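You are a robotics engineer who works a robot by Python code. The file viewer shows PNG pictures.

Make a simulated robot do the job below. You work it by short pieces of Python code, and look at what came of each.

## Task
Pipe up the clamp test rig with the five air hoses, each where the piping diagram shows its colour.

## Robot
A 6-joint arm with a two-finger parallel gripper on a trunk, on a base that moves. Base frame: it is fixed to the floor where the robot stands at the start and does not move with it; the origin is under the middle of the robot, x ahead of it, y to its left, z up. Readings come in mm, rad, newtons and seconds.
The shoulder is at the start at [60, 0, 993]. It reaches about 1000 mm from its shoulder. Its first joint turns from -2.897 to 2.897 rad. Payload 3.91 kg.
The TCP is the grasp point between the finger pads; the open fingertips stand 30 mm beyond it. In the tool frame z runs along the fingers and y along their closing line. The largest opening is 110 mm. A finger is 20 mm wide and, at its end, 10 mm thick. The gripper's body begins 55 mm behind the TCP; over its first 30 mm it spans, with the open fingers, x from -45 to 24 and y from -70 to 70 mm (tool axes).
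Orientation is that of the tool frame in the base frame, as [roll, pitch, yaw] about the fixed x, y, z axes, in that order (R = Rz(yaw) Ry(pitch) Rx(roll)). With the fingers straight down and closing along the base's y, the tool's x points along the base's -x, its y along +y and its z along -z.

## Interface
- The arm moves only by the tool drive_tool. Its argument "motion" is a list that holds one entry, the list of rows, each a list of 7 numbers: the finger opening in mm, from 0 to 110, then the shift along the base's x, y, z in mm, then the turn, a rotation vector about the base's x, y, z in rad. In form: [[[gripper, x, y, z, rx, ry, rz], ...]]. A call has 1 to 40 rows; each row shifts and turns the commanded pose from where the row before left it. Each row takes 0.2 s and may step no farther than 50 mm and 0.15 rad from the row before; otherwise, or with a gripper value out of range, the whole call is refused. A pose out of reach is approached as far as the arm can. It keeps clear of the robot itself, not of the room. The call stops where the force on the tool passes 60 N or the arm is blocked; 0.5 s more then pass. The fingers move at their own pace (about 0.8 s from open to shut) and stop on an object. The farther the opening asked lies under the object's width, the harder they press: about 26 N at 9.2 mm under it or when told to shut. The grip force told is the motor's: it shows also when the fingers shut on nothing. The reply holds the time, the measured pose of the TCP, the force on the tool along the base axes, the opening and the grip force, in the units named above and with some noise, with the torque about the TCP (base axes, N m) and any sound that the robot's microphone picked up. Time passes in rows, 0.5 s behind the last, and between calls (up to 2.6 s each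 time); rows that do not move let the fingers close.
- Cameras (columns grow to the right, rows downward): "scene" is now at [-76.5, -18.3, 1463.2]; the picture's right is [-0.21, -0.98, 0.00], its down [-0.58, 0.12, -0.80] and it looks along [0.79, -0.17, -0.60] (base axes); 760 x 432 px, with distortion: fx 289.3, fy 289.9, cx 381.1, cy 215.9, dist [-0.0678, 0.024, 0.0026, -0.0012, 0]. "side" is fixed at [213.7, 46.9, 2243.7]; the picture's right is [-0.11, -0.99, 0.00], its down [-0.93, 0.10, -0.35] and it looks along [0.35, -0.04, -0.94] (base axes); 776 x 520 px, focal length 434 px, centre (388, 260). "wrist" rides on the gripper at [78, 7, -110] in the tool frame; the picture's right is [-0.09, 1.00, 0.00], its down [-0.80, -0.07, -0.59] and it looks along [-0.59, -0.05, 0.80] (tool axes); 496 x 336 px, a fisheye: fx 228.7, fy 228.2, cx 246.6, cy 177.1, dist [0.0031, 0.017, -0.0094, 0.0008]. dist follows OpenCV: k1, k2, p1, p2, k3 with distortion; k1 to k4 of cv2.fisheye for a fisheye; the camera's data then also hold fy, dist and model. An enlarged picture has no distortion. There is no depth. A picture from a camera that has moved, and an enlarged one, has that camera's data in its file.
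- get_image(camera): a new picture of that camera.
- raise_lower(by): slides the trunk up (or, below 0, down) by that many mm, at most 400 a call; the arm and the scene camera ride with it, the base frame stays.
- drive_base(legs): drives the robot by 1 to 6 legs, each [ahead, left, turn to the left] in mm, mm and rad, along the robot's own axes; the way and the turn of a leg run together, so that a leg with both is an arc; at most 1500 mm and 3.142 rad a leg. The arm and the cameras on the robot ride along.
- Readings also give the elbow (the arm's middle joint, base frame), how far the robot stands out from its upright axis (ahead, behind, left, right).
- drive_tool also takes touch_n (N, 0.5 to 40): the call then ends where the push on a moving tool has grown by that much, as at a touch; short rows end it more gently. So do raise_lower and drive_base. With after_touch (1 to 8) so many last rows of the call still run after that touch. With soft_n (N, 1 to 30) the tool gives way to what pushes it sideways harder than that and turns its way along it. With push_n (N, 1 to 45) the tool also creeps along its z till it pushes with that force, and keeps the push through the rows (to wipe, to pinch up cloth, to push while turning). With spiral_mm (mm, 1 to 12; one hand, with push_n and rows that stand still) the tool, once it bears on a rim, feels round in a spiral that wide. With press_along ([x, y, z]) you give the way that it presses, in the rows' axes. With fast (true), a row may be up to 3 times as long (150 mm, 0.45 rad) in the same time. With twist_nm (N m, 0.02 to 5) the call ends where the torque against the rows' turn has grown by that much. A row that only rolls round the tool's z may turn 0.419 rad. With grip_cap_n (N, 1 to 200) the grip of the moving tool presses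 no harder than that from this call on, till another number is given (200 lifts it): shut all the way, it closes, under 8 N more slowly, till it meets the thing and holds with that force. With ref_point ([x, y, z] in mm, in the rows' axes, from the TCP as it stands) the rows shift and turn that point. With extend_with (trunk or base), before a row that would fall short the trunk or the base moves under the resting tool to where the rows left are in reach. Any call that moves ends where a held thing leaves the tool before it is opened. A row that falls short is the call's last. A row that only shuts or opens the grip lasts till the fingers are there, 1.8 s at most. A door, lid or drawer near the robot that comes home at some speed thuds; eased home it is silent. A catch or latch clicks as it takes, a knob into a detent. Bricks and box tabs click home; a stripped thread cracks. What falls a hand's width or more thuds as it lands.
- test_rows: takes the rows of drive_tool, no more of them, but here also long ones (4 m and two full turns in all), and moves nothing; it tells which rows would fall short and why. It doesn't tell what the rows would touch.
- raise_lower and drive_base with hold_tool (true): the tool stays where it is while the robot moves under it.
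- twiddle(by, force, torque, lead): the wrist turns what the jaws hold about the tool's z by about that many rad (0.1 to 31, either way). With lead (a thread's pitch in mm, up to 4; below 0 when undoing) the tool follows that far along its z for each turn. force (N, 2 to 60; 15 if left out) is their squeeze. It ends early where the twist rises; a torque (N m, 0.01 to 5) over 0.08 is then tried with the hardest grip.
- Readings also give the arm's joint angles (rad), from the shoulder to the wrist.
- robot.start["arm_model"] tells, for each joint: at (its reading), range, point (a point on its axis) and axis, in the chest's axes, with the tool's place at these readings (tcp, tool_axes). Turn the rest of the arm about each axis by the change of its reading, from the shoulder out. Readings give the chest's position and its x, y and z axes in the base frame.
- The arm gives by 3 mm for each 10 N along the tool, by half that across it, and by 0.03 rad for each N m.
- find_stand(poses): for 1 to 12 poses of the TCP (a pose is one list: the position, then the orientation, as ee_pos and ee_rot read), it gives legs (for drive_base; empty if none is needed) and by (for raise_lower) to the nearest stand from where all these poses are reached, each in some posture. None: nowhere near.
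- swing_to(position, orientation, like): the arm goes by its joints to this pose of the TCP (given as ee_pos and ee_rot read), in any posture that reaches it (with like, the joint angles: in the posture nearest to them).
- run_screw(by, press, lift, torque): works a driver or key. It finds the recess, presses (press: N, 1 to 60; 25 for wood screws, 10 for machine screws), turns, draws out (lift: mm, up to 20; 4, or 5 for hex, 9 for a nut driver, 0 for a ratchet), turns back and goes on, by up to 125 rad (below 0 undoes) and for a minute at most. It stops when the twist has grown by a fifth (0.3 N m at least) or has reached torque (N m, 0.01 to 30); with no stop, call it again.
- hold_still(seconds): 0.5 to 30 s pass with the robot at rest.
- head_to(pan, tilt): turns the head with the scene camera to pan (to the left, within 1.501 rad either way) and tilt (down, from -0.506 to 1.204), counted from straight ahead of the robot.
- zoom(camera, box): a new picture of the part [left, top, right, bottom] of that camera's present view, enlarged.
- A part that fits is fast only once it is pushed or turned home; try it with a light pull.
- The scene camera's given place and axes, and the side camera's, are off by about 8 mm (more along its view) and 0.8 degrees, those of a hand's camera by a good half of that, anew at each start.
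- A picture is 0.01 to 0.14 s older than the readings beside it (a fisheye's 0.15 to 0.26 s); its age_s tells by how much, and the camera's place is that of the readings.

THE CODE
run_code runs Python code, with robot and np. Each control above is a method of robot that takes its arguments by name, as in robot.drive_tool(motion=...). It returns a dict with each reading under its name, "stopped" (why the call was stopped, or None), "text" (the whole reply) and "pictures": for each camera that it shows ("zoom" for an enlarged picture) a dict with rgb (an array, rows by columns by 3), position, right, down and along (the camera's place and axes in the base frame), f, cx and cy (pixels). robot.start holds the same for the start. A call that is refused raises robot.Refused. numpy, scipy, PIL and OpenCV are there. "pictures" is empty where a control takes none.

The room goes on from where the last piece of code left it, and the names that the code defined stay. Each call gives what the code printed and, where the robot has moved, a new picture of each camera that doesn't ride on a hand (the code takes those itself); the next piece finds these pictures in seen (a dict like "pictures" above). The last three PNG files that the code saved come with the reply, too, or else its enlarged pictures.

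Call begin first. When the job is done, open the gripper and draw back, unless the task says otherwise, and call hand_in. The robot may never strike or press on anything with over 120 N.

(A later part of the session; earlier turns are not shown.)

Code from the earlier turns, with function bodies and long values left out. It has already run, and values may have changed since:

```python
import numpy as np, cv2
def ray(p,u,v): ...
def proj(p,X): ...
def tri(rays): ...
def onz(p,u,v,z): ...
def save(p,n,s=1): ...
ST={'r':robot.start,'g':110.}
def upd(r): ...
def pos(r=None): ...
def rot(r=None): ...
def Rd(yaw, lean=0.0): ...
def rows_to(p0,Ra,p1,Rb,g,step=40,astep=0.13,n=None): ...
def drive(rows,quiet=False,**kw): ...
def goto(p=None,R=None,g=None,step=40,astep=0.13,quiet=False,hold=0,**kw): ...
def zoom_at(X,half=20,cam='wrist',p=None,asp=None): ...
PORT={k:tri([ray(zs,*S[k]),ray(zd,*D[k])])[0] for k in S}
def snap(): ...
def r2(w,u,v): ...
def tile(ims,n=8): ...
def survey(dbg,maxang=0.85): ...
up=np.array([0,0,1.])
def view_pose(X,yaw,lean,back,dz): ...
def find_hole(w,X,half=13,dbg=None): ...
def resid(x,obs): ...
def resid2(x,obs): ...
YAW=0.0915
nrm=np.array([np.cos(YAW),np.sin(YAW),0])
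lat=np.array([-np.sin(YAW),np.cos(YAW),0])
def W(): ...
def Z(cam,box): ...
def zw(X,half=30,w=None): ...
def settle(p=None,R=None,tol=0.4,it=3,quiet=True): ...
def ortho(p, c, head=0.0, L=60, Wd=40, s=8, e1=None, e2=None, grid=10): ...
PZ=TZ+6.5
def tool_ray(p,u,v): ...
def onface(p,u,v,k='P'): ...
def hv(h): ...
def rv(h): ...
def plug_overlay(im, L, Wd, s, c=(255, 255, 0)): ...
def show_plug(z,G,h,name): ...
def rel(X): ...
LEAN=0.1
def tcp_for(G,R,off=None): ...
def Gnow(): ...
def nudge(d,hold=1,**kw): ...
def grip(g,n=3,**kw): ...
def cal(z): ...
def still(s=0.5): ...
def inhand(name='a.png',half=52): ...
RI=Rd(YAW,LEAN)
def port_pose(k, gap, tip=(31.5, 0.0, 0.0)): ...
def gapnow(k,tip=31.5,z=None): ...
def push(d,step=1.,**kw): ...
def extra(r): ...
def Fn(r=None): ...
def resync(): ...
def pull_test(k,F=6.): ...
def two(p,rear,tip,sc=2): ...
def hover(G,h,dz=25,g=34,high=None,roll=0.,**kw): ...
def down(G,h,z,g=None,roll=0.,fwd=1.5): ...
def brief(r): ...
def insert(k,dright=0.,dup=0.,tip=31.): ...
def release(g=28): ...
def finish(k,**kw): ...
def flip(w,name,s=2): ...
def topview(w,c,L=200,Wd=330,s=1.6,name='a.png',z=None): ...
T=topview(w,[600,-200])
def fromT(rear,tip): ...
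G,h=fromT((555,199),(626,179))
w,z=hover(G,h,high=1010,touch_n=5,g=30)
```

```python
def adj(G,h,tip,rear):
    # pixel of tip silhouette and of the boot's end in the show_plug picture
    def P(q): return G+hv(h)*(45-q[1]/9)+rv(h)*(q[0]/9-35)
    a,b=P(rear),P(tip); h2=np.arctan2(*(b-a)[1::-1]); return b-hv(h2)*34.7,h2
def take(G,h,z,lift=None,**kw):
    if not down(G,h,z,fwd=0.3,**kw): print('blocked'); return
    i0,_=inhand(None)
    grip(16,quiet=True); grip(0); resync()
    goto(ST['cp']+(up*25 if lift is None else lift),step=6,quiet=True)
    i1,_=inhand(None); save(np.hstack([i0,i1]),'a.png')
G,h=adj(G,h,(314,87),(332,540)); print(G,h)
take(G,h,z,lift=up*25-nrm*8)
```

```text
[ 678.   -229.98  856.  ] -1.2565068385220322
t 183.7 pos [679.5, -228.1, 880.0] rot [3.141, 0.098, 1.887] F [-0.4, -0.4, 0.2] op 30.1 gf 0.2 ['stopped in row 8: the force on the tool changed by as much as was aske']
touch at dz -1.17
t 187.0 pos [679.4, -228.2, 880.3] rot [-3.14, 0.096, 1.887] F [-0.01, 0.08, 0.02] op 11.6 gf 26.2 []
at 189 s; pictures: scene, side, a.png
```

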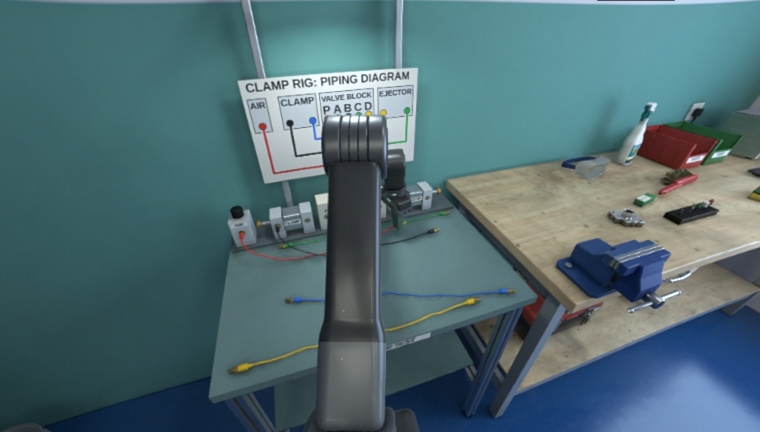

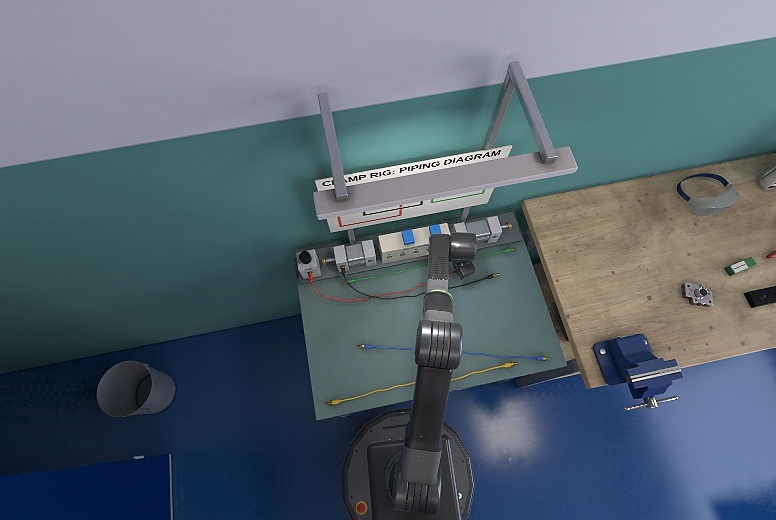

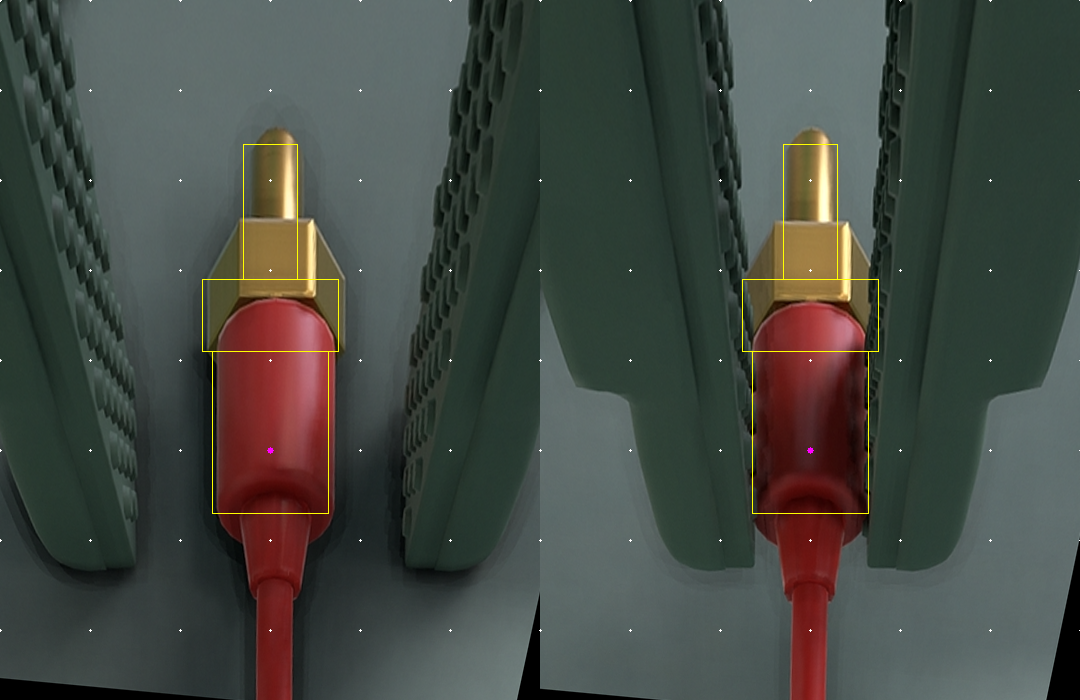

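```python
goto([665,-205,950],Rd(-1.0,LEAN),step=10,quiet=True)
goto([660,-140,950],Rd(-0.3,LEAN),step=12,astep=0.1,quiet=True)
r=goto(port_pose('P',35,(33.7,0,0))+up*10,RI,step=12,astep=0.1,hold=2)
w=W(); flip(w,'b.png')
goto(port_pose('P',10,(33.7,0,0)),step=8,hold=2)
i2,z=inhand(); print(gapnow('P',33.7),gapnow('P',33.7,z=z))
```

```text
t 196.4 pos [659.1, -9.8, 944.9] rot [3.136, 0.108, -3.052] F [-0.31, 0.15, -0.08] op 11.6 gf 25.5 []
t 197.7 pos [686.5, -7.5, 936.3] rot [3.137, 0.104, -3.051] F [0.27, -0.08, -0.65] op 11.6 gf 26.2 []
[-9.22 -1.35 -0.64] [-10.61  -0.36  -0.81]
at 198 s; pictures: scene, side, b.png, a.png
```

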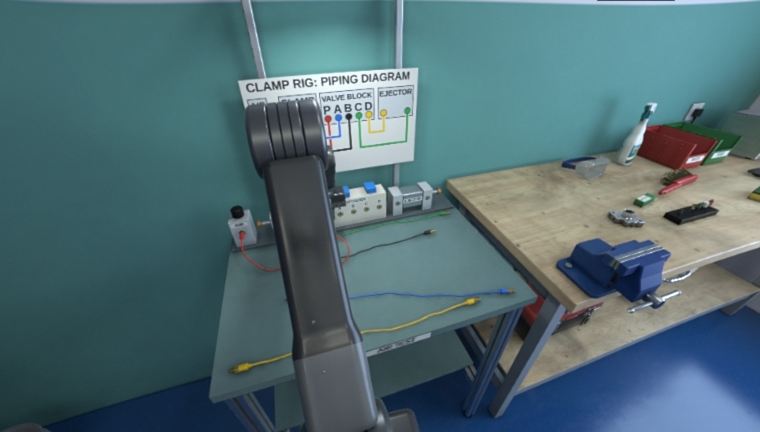

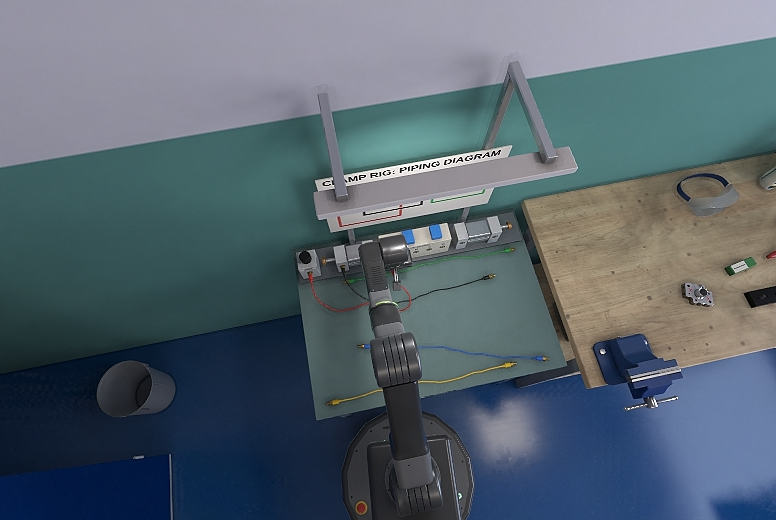

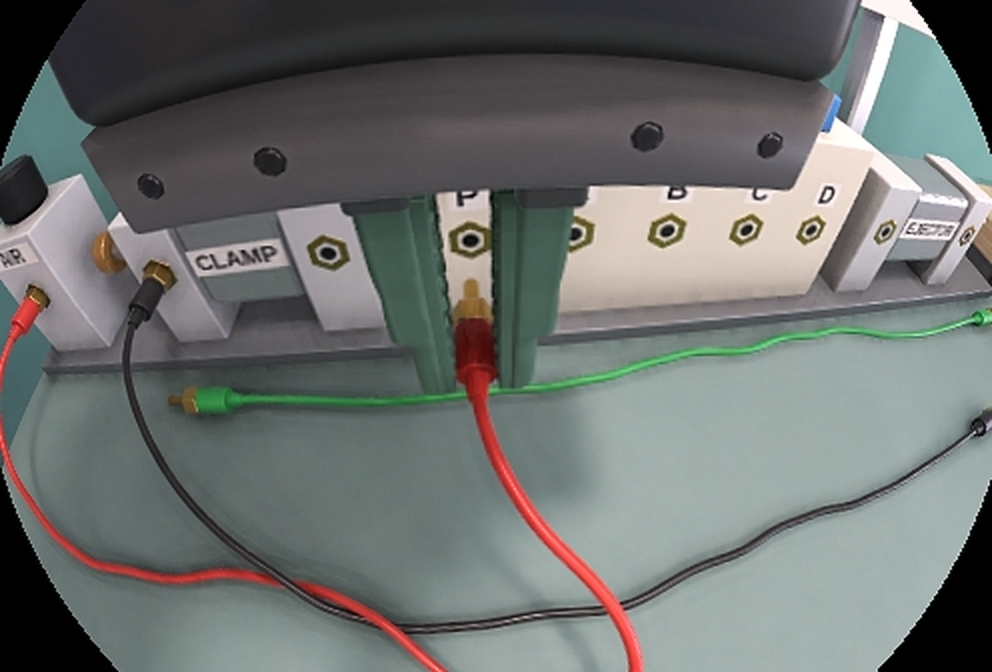

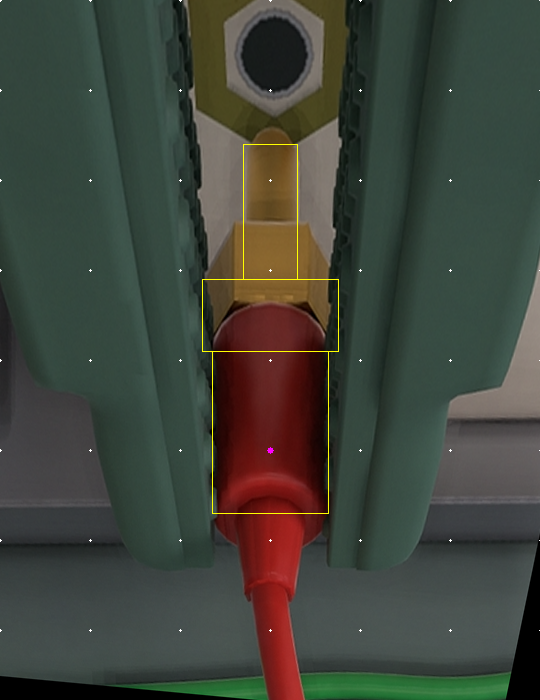

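```python
finish('P',dright=0.4,dup=0.2,tip=33.7)
```

```text
t 203.2 pos [705.6, -6.1, 936.4] rot [3.137, 0.095, -3.056] F [0.3, -2.0, -0.5] op 11.6 gf 25.8 ['stopped in row 20: the force on the tool changed by as much as was ask']
first stop [ 9.59 -1.03 -0.75] [-0.84  1.67 -0.46]
   0 [ 9.64 -1.02 -0.75] [-3.72  2.69 -1.03] []
   1 [ 9.64 -1.01 -0.66] [-6.36  1.84  0.55] []
   2 [10.31 -0.43 -0.77] [-9.93  0.46  0.65] []
   3 [10.65 -0.39 -0.77] [-10.98   0.3    0.89] []
   4 [13.68 -1.02 -0.57] [-9.99  0.85  0.55] ['heard: snap']
   5 [14.25  0.37 -1.57] [-9.93  1.49  0.24] []
   6 [14.3   0.38 -1.57] [-12.86   1.5    0.28] []
   7 [14.3   0.41 -1.48] [-14.91   1.65   0.41] []
  resync dev 6.9 0.011
   8 [14.34  0.49 -1.49] [-17.48   0.94   0.54] []
  resync dev 6.3 0.015
pull [ 7.8   3.6  -1.98] moved -0.14 steps 4 []
rest [1.34 1.77 0.18]
at 219 s; pictures: scene, side, a.png, b.png
```

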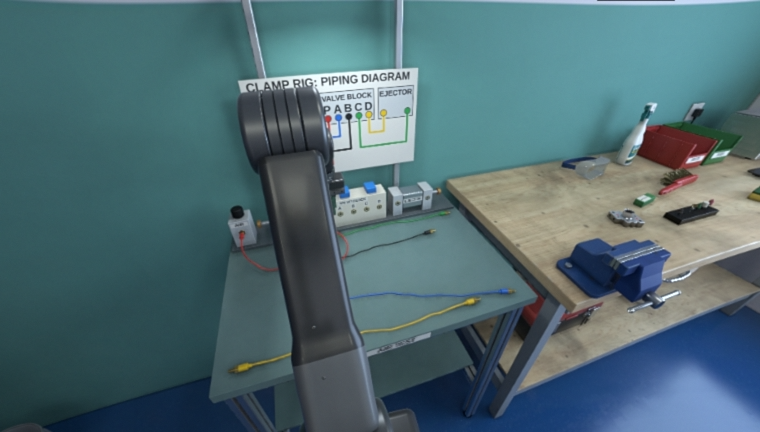

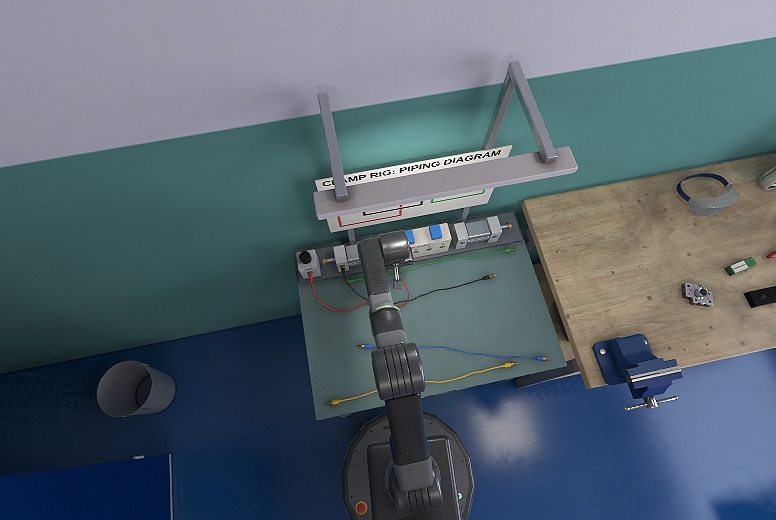

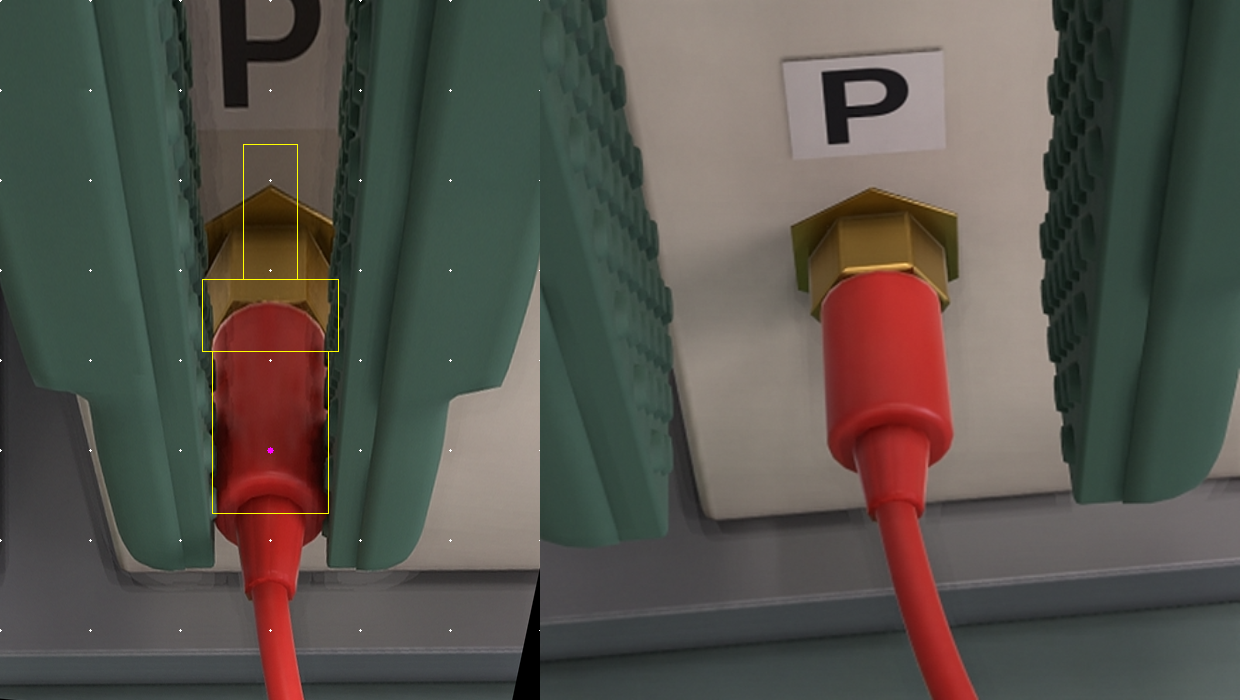

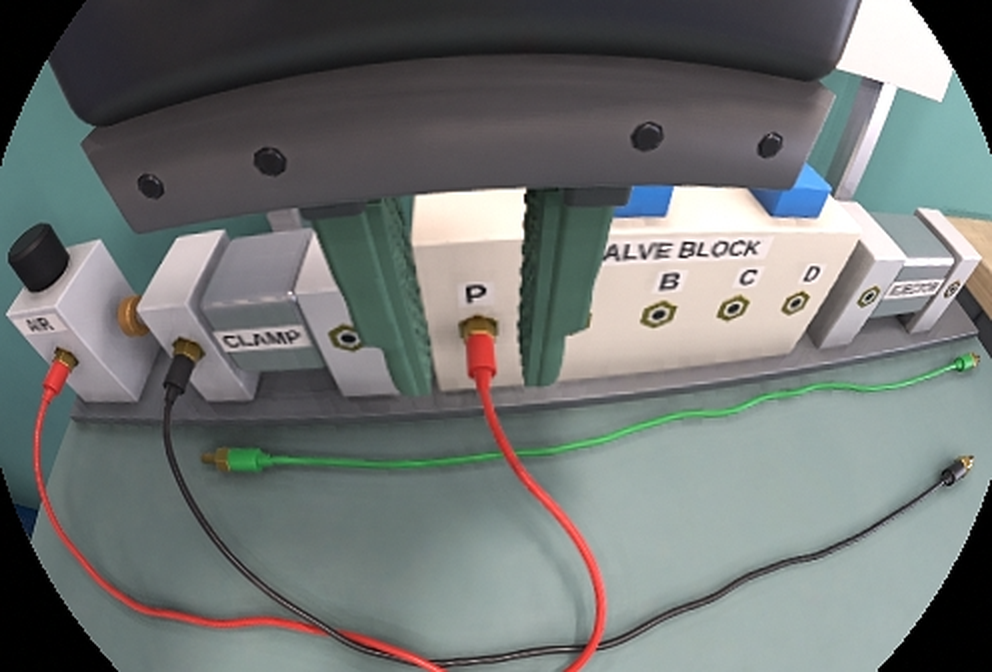

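```python
goto([650,-20,1020],quiet=True)
goto([630,-280,1020],Rd(YAW-0.5,0),g=110,hold=2,quiet=True); w=W()
T=topview(w,[620,-300],120,200,2.5)
```

```text
at 222 s; pictures: scene, side, a.png
```

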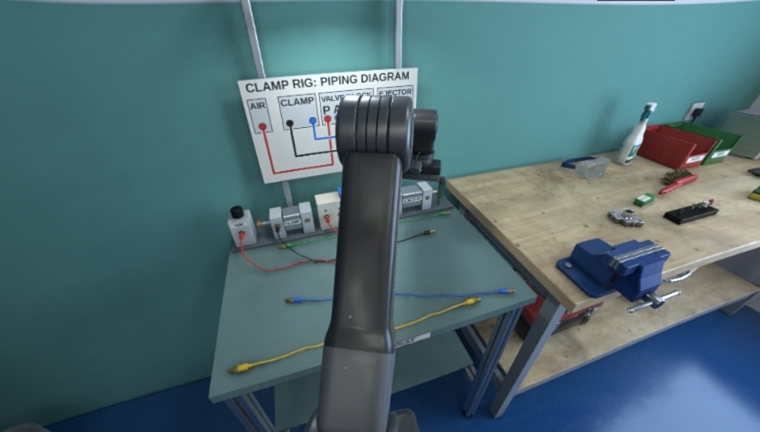

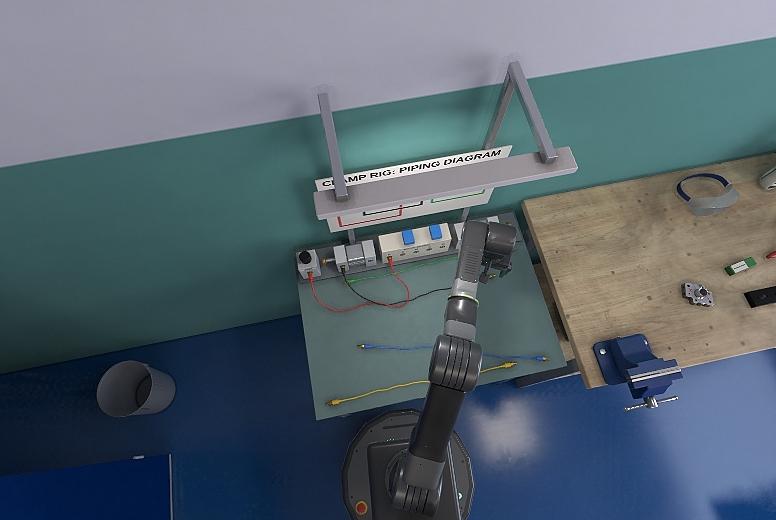

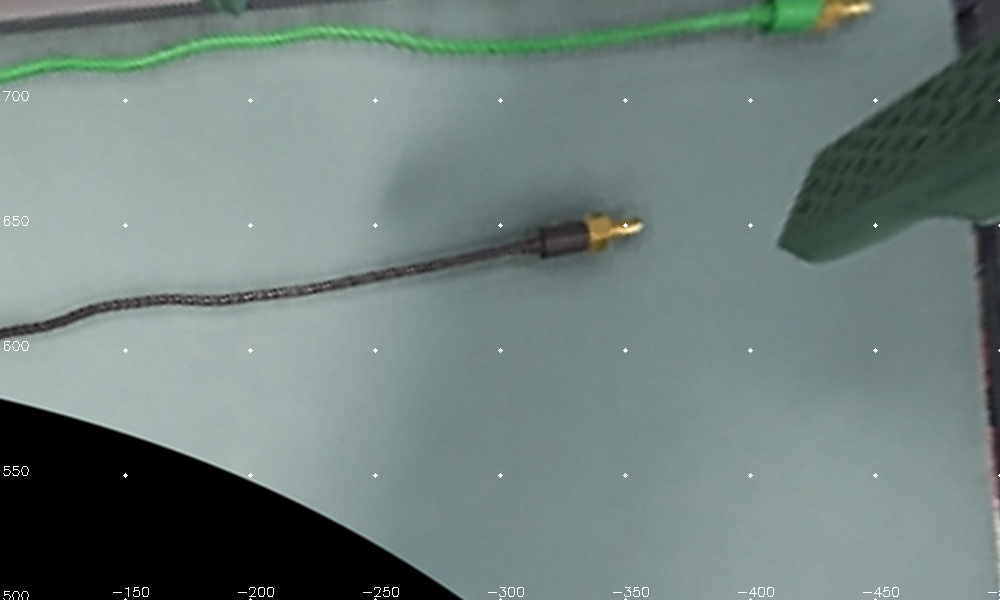

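```python
G,h=fromT((520,246),(644,226)); print(G,h)
w,z=hover(G,h,high=980,g=30)
show_plug(z,G,h,'a.png')
```

```text
[ 644.27 -324.53  856.  ] -1.4108832036366774
at 226 s; pictures: scene, side, a.png
```

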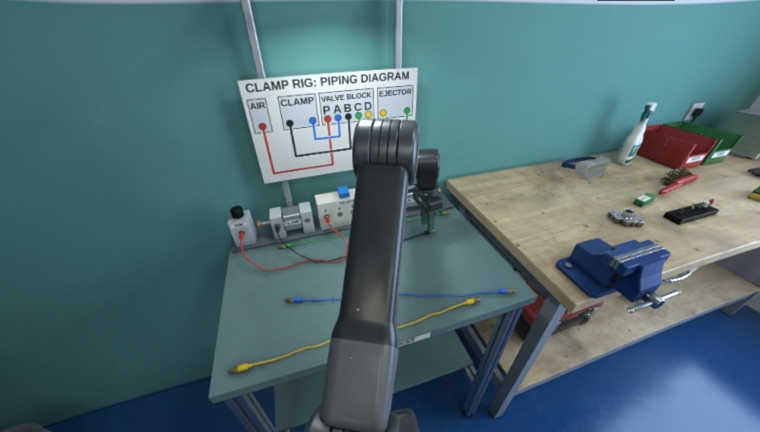

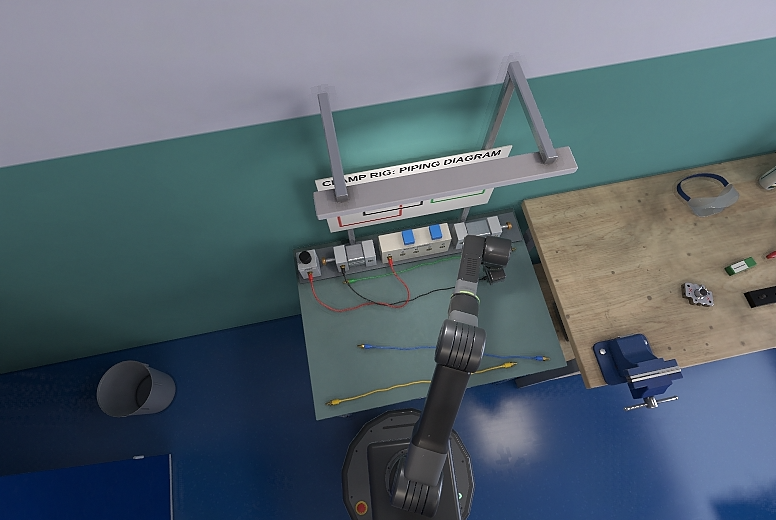

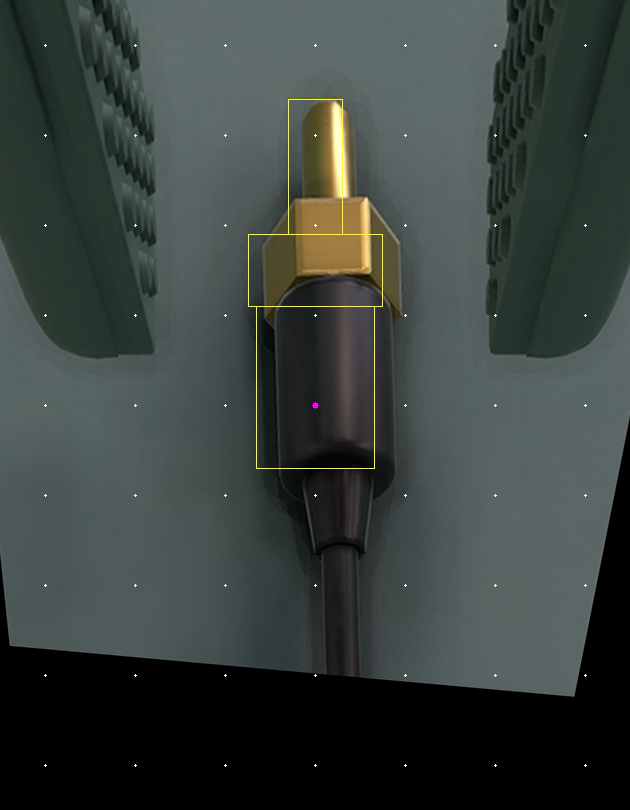

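```python
G,h=adj(G,h,(327,100),(340,552)); print(G,h)
take(G,h,z)
goto([645,-300,950],Rd(-1.1,LEAN),step=10,quiet=True)
goto([655,-230,950],Rd(-0.35,LEAN),step=12,astep=0.1,quiet=True)
r=goto(port_pose('B',35,(33.7,0,0))+up*10,RI,step=12,astep=0.1,hold=2)
w=W(); flip(w,'b.png')
goto(port_pose('B',10,(33.7,0,0)),step=8,hold=2)
i2,z=inhand('c.png'); print(gapnow('B',33.7),gapnow('B',33.7,z=z))
```

```text
[ 641.84 -324.11  856.  ] -1.38213006812697
t 229.4 pos [642.8, -320.0, 881.4] rot [-3.141, 0.096, 1.762] F [-0.2, 1.1, 0.2] op 29.8 gf 0.1 ['stopped in row 6: the force on the tool changed by as much as was aske']
touch at dz 0.23
t 232.8 pos [643.1, -319.2, 880.7] rot [-3.14, 0.105, 1.763] F [0.31, -0.12, 0.26] op 11.7 gf 25.9 []
t 241.4 pos [669.2, -101.0, 948.4] rot [3.136, 0.092, -3.055] F [-0.27, 0.0, -0.15] op 11.7 gf 26.1 []
t 242.8 pos [693.3, -96.8, 938.5] rot [3.136, 0.092, -3.055] F [-0.1, -0.15, -0.22] op 11.7 gf 26.7 []
[-10.68  -1.77   1.56] [-10.62  -1.61   0.42]
at 243 s; pictures: scene, side, a.png, b.png, c.png
```

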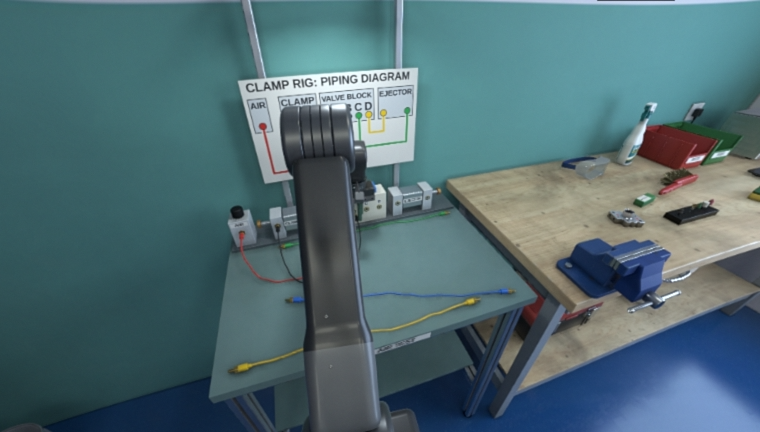

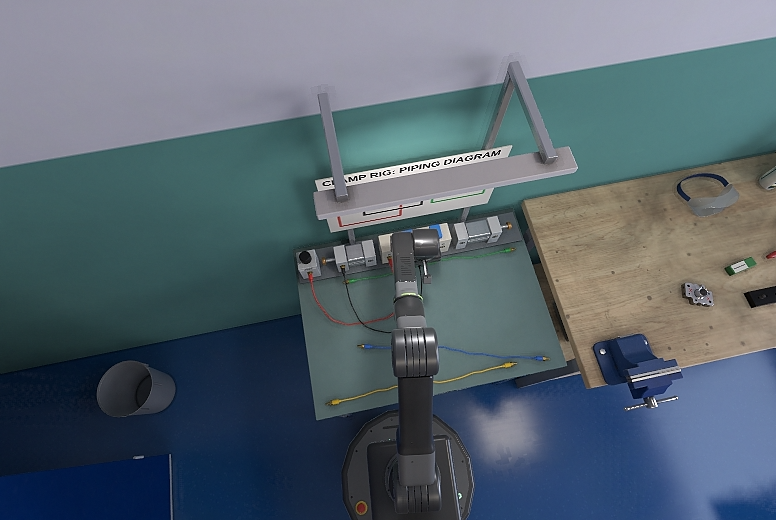

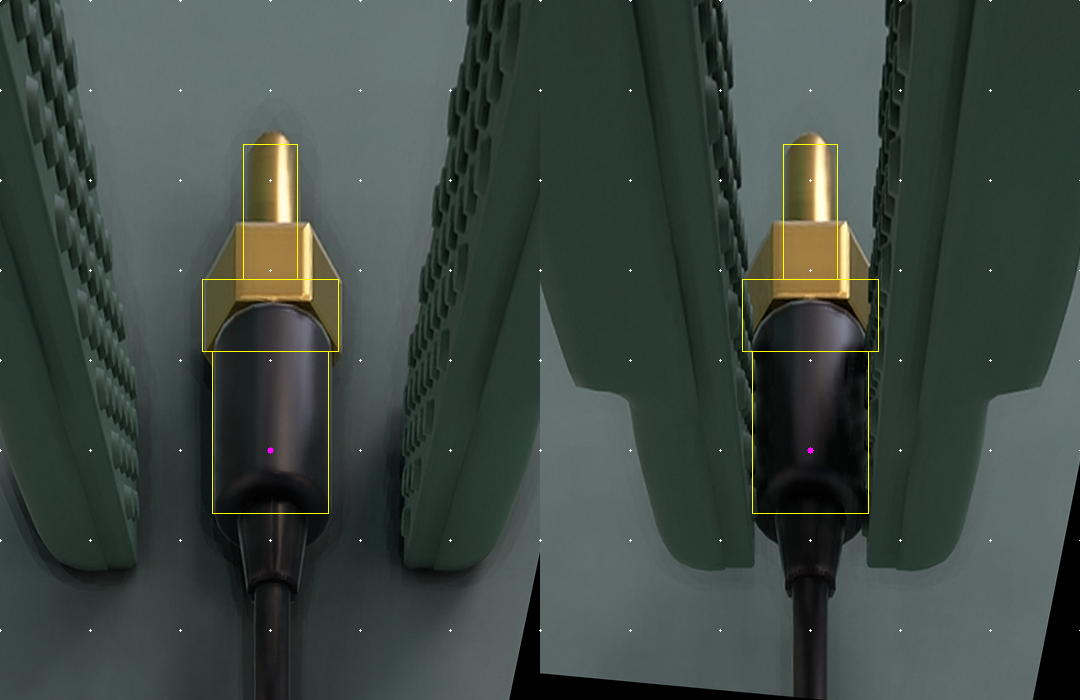

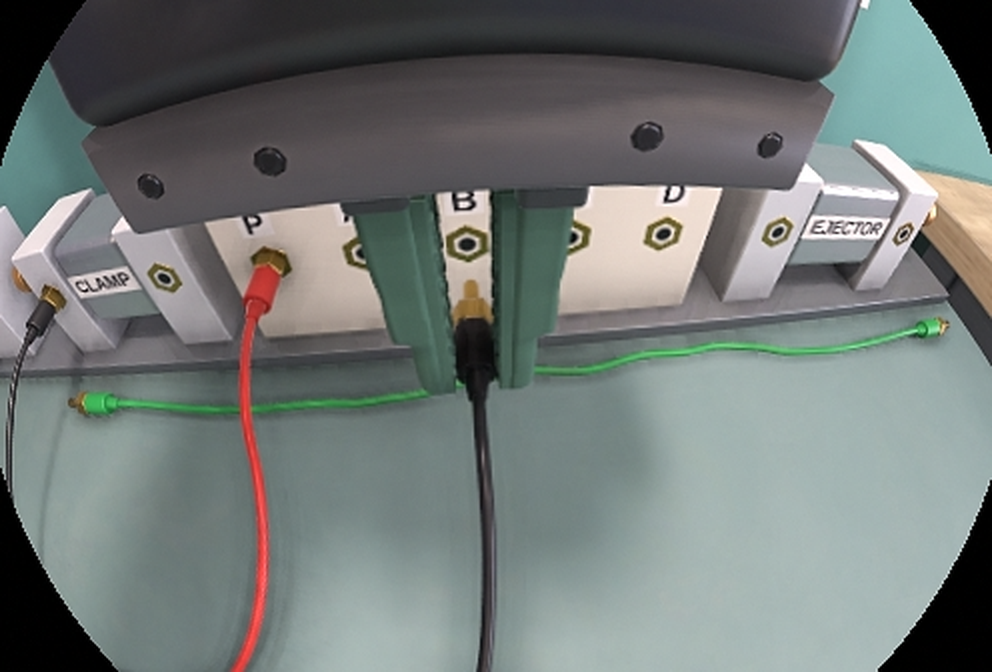

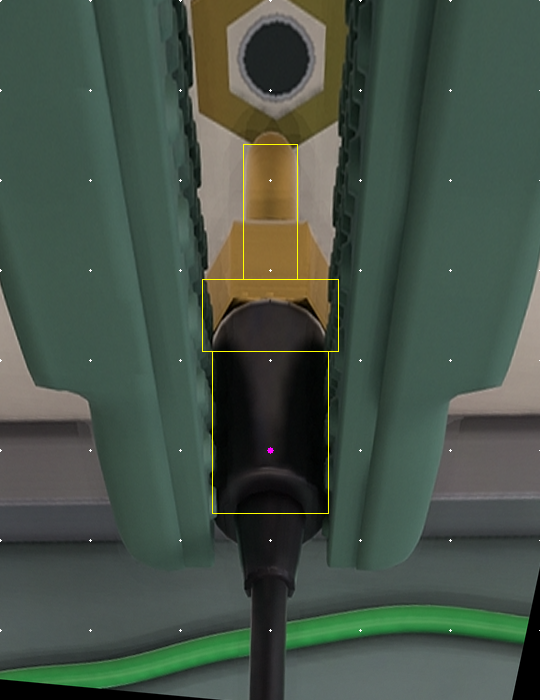

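```python
finish('B',dright=0.7,dup=-0.5,tip=33.4)
```

```text
t 247.2 pos [707.7, -97.2, 937.3] rot [3.136, 0.092, -3.055] F [0.1, 0.4, 0.3] op 11.7 gf 26.0 ['stopped in row 13: the force on the tool changed by as much as was ask']
first stop [4.32 0.57 0.06] [-0.75 -0.56 -1.01]
NOT IN
CHECK
at 248 s; pictures: scene, side, a.png
```

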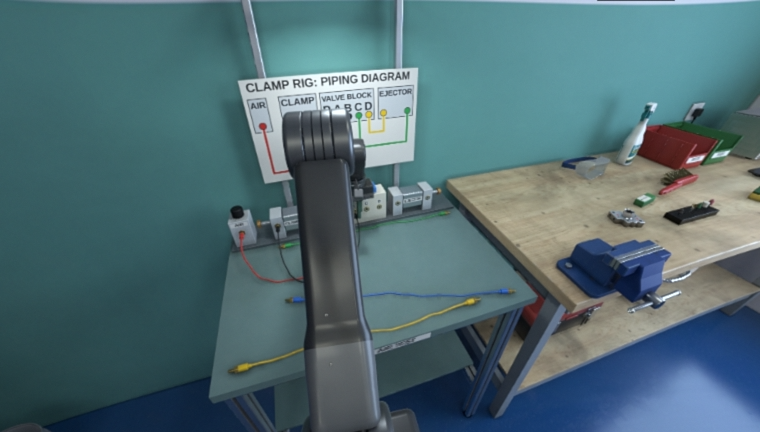

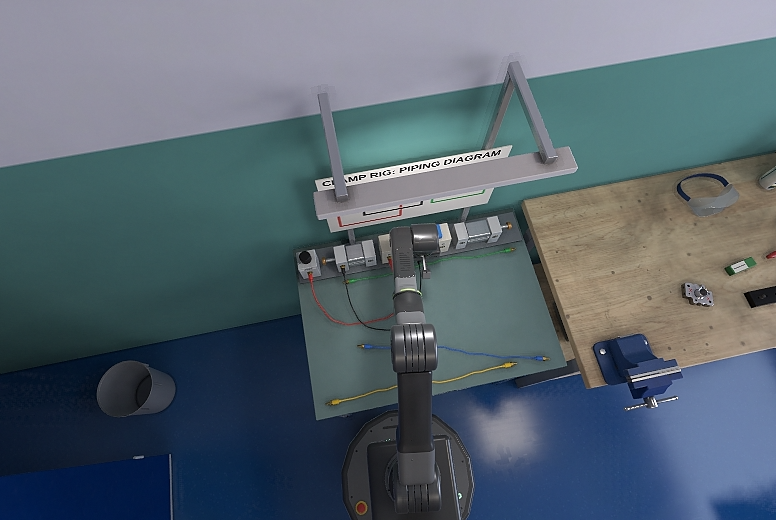

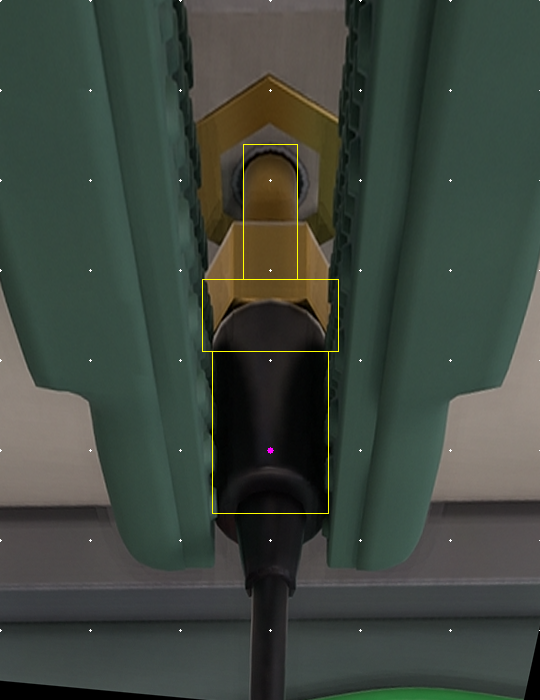

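```python
for i in range(4):
    r=nudge(nrm*0.8,hold=3,quiet=True); print(gapnow('B',33.4),Fn(),r['ft_torque'],extra(r))
    if Fn()[0]<-4.5: break
save(Z('scene',[345,165,395,215]),'a.png'); save(Z('side',[390,210,460,290]),'b.png')
```

```text
[4.51 0.69 0.16] [-2.02 -1.06 -3.01] [0.03, 0.15, 0.07] []
[4.29 0.07 0.36] [-2.72 -1.56 -1.56] [0.03, 0.1, 0.05] []
[ 5.94 -0.66 -1.44] [-4.17 -2.09 -0.34] [0.03, 0.09, 0.06] []
[ 6.38 -0.58 -1.54] [-4.26 -1.66 -0.44] [-0.03, 0.11, 0.05] []
at 252 s; pictures: scene, side, a.png, b.png
```

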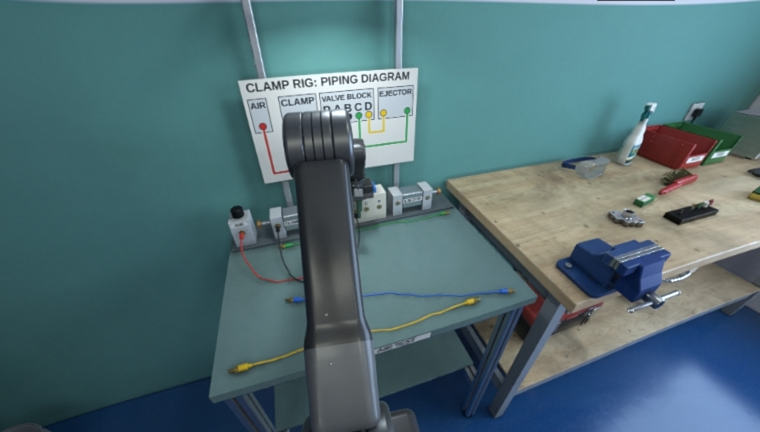

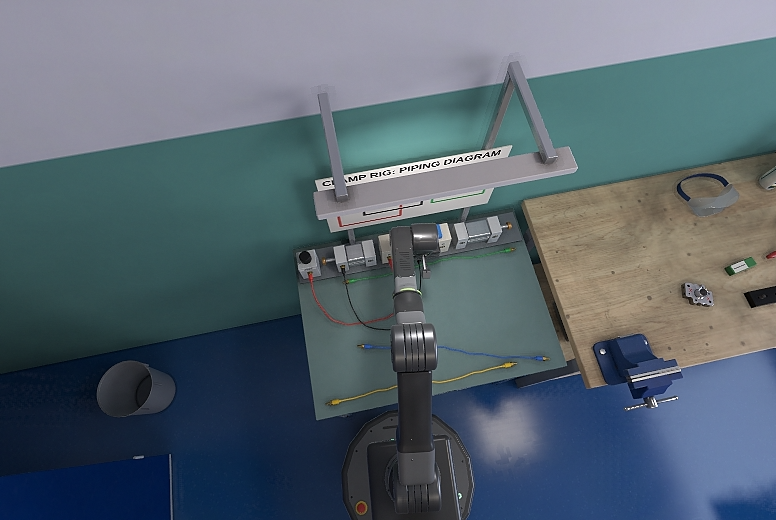

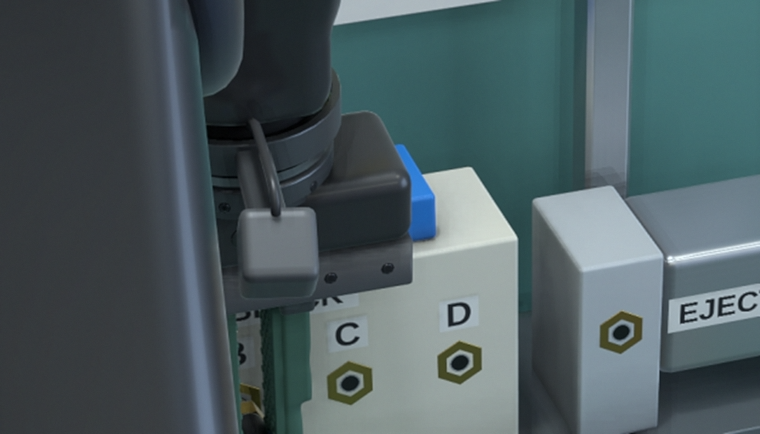

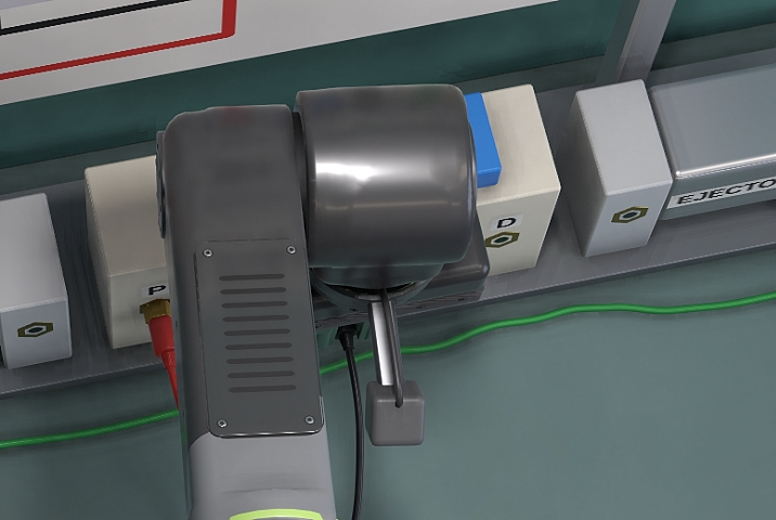

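```python
def home(k,tip):
    snap=False
    for i in range(20):
        r=nudge(nrm*1.3,hold=2,quiet=True); ex=extra(r); F=Fn(); Ty=np.array(r['ft_torque'])@lat
        print('  ',i,gapnow(k,tip),F,round(Ty,2),ex)
        snap|=any('snap' in l for l in ex)
        if F[0]<(-17 if snap else -26): break
        if F[0]<-6 and Ty<0: print('contact high up'); break
    return snap
def insert(k,dright=0.,dup=0.,tip=31.):
    nudge(-lat*dright+up*dup+nrm*4,quiet=True)
    g=ST['g']; r=drive([[g,*map(float,nrm*1.0),0,0,0]]*22,touch_n=7,quiet=True); still()
    d=gapnow(k,tip); print('first stop',d,Fn())
    if d[0]<3: print('NOT IN'); return False
    return home(k,tip)
def after(k,ok):
    im,z=inhand(None)
    if ok and pull_test(k):
        release(); w=W(); z=zw(PORT[k]-nrm*15,40,w)
        save(np.hstack([im,cv2.resize(z['rgb'],(700,700))[::-1,::-1]]),'a.png'); flip(w,'b.png')
    else: save(im,'a.png'); print('CHECK')
def finish(k,**kw): after(k,insert(k,**kw))
after('B',home('B',33.4))
```

```text
0 [ 7.18 -0.47 -0.44] [-2.88 -0.33 -0.3 ] 0.08 []
   1 [ 7.68 -0.46 -0.34] [-3.55 -1.32 -0.1 ] 0.11 []
   2 [ 8.86  0.36 -0.24] [-5.73 -2.14  0.05] 0.12 []
   3 [10.37 -0.18  0.56] [-8.75 -1.32  0.25] 0.19 []
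   4 [10.84 -0.13  0.65] [-10.15  -1.97   0.13] 0.24 []
   5 [10.42  0.01  0.14] [-12.26  -1.35   0.29] 0.32 []
   6 [10.6  -0.27 -0.26] [-14.05  -0.48   0.21] 0.34 []
   7 [14.43 -0.45  0.25] [-10.4   -1.04  -0.65] 0.29 ['heard: snap']
   8 [15.21 -0.18  0.95] [-11.7   -1.65  -0.67] 0.26 []
   9 [15.23 -0.17  1.04] [-15.44  -1.92   0.07] 0.29 []
   10 [15.15 -0.15  1.14] [-18.99  -1.39   0.5 ] 0.32 []
pull [ 6.01 -0.22 -1.18] moved 0.0 steps 2 []
rest [ 0.78 -0.67 -2.91]
at 267 s; pictures: scene, side, a.png, b.png
```

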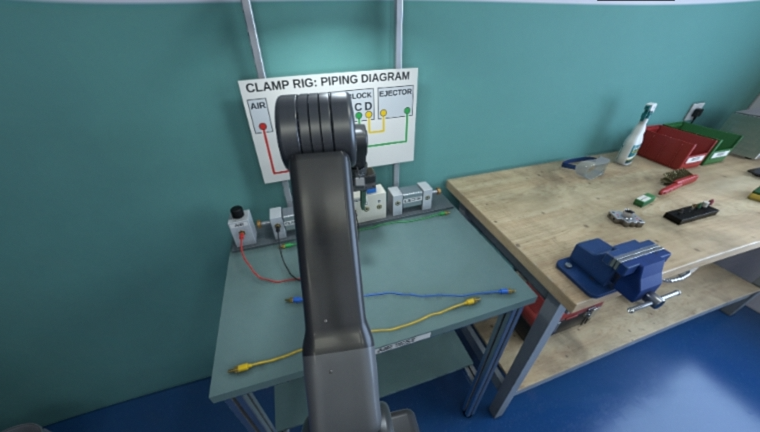

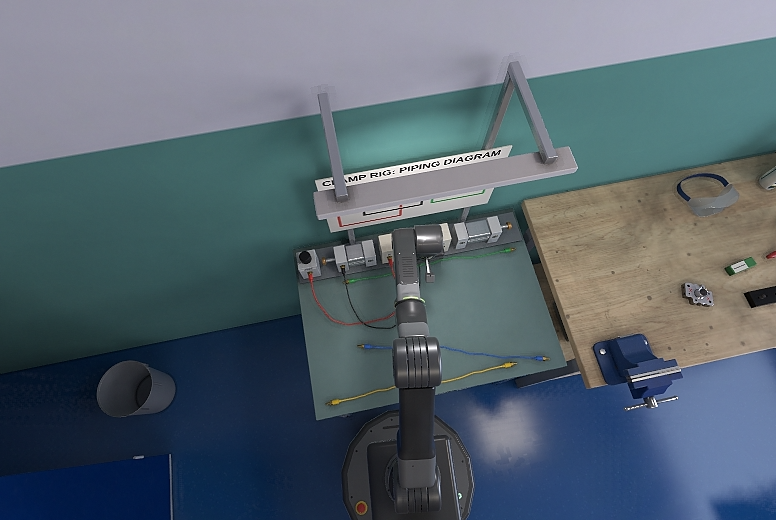

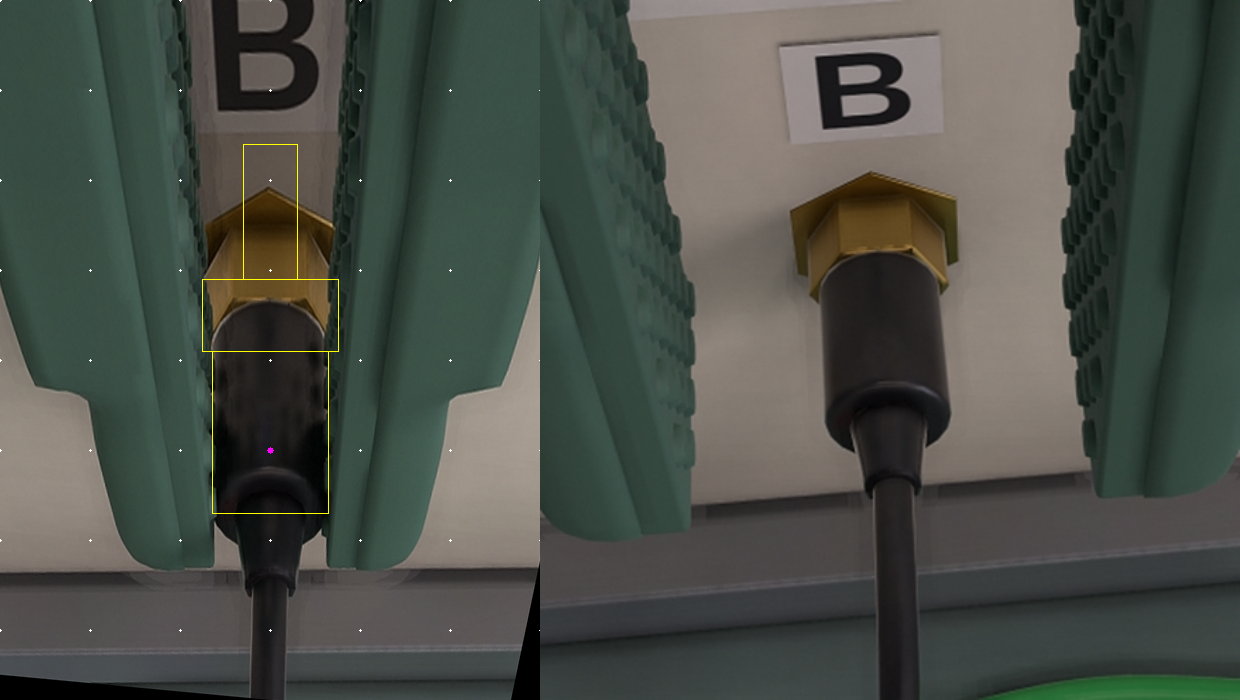

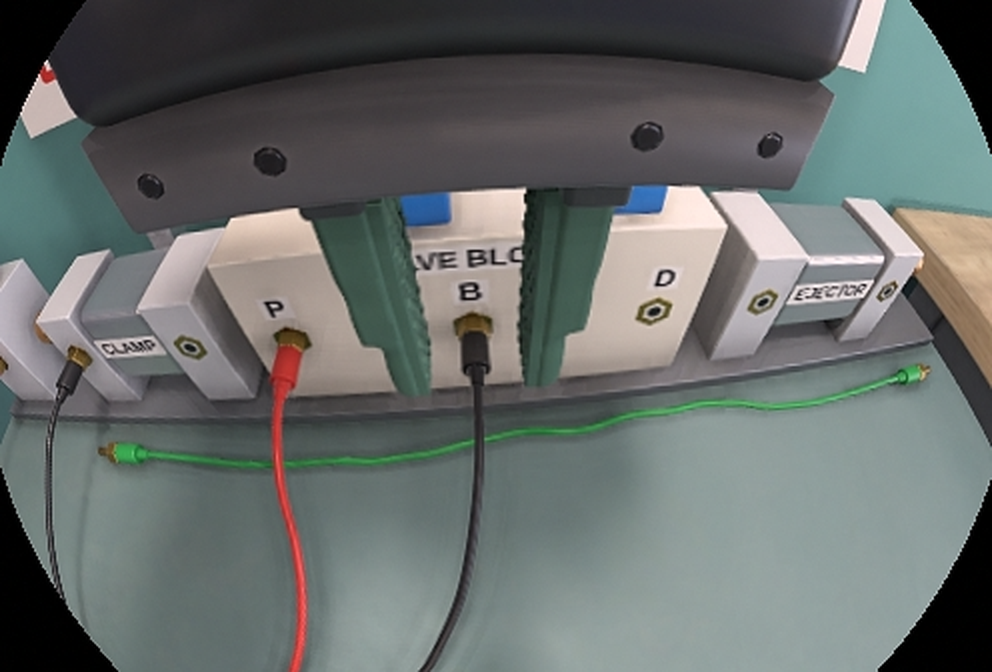

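```python
goto([630,-130,1020],quiet=True)
r=upd(robot.raise_lower(by=90)); brief(r); resync()
goto([660,-390,1020],Rd(-1.47,0),g=40,hold=2,quiet=True); still(); w=W()
T=topview(w,[720,-400],90,130,4); flip(w,'b.png')
for p,R in [([733,-413,881],Rd(-1.47,0)),([610,-560,960],Rd(-1.7,0)),([570,-590,1200],Rd(-1.7,0)),(port_pose('ER',-15),Rd(YAW,0))]:
    rows=rows_to(ST['cp'],ST['cR'],p,R,40)
    print(p,robot.test_rows(motion=[rows])['text'])
```

```text
t 269.6 pos [630.5, -130.7, 1108.5] rot [3.134, 0.095, -3.054] F [0.6, -0.1, 0.0] op 27.4 gf 0.0 []
[733, -413, 881] every row is in reach
[610, -560, 960] every row is in reach
[570, -590, 1200] would fall short: row 6, 7, 8 (row 6: joint 3 at its end (1 is at the shoulder); short by 30.0 mm and 0.017 rad; no clear posture reaches the last pose from here; it does with the base 0.0 mm ahead and -200.0 to the left; with extend_with the robot looks for a place from which the rows are in reach)
[ 745.66 -366.05  938.49] every row is in reach
at 274 s; pictures: scene, side, a.png, b.png
```

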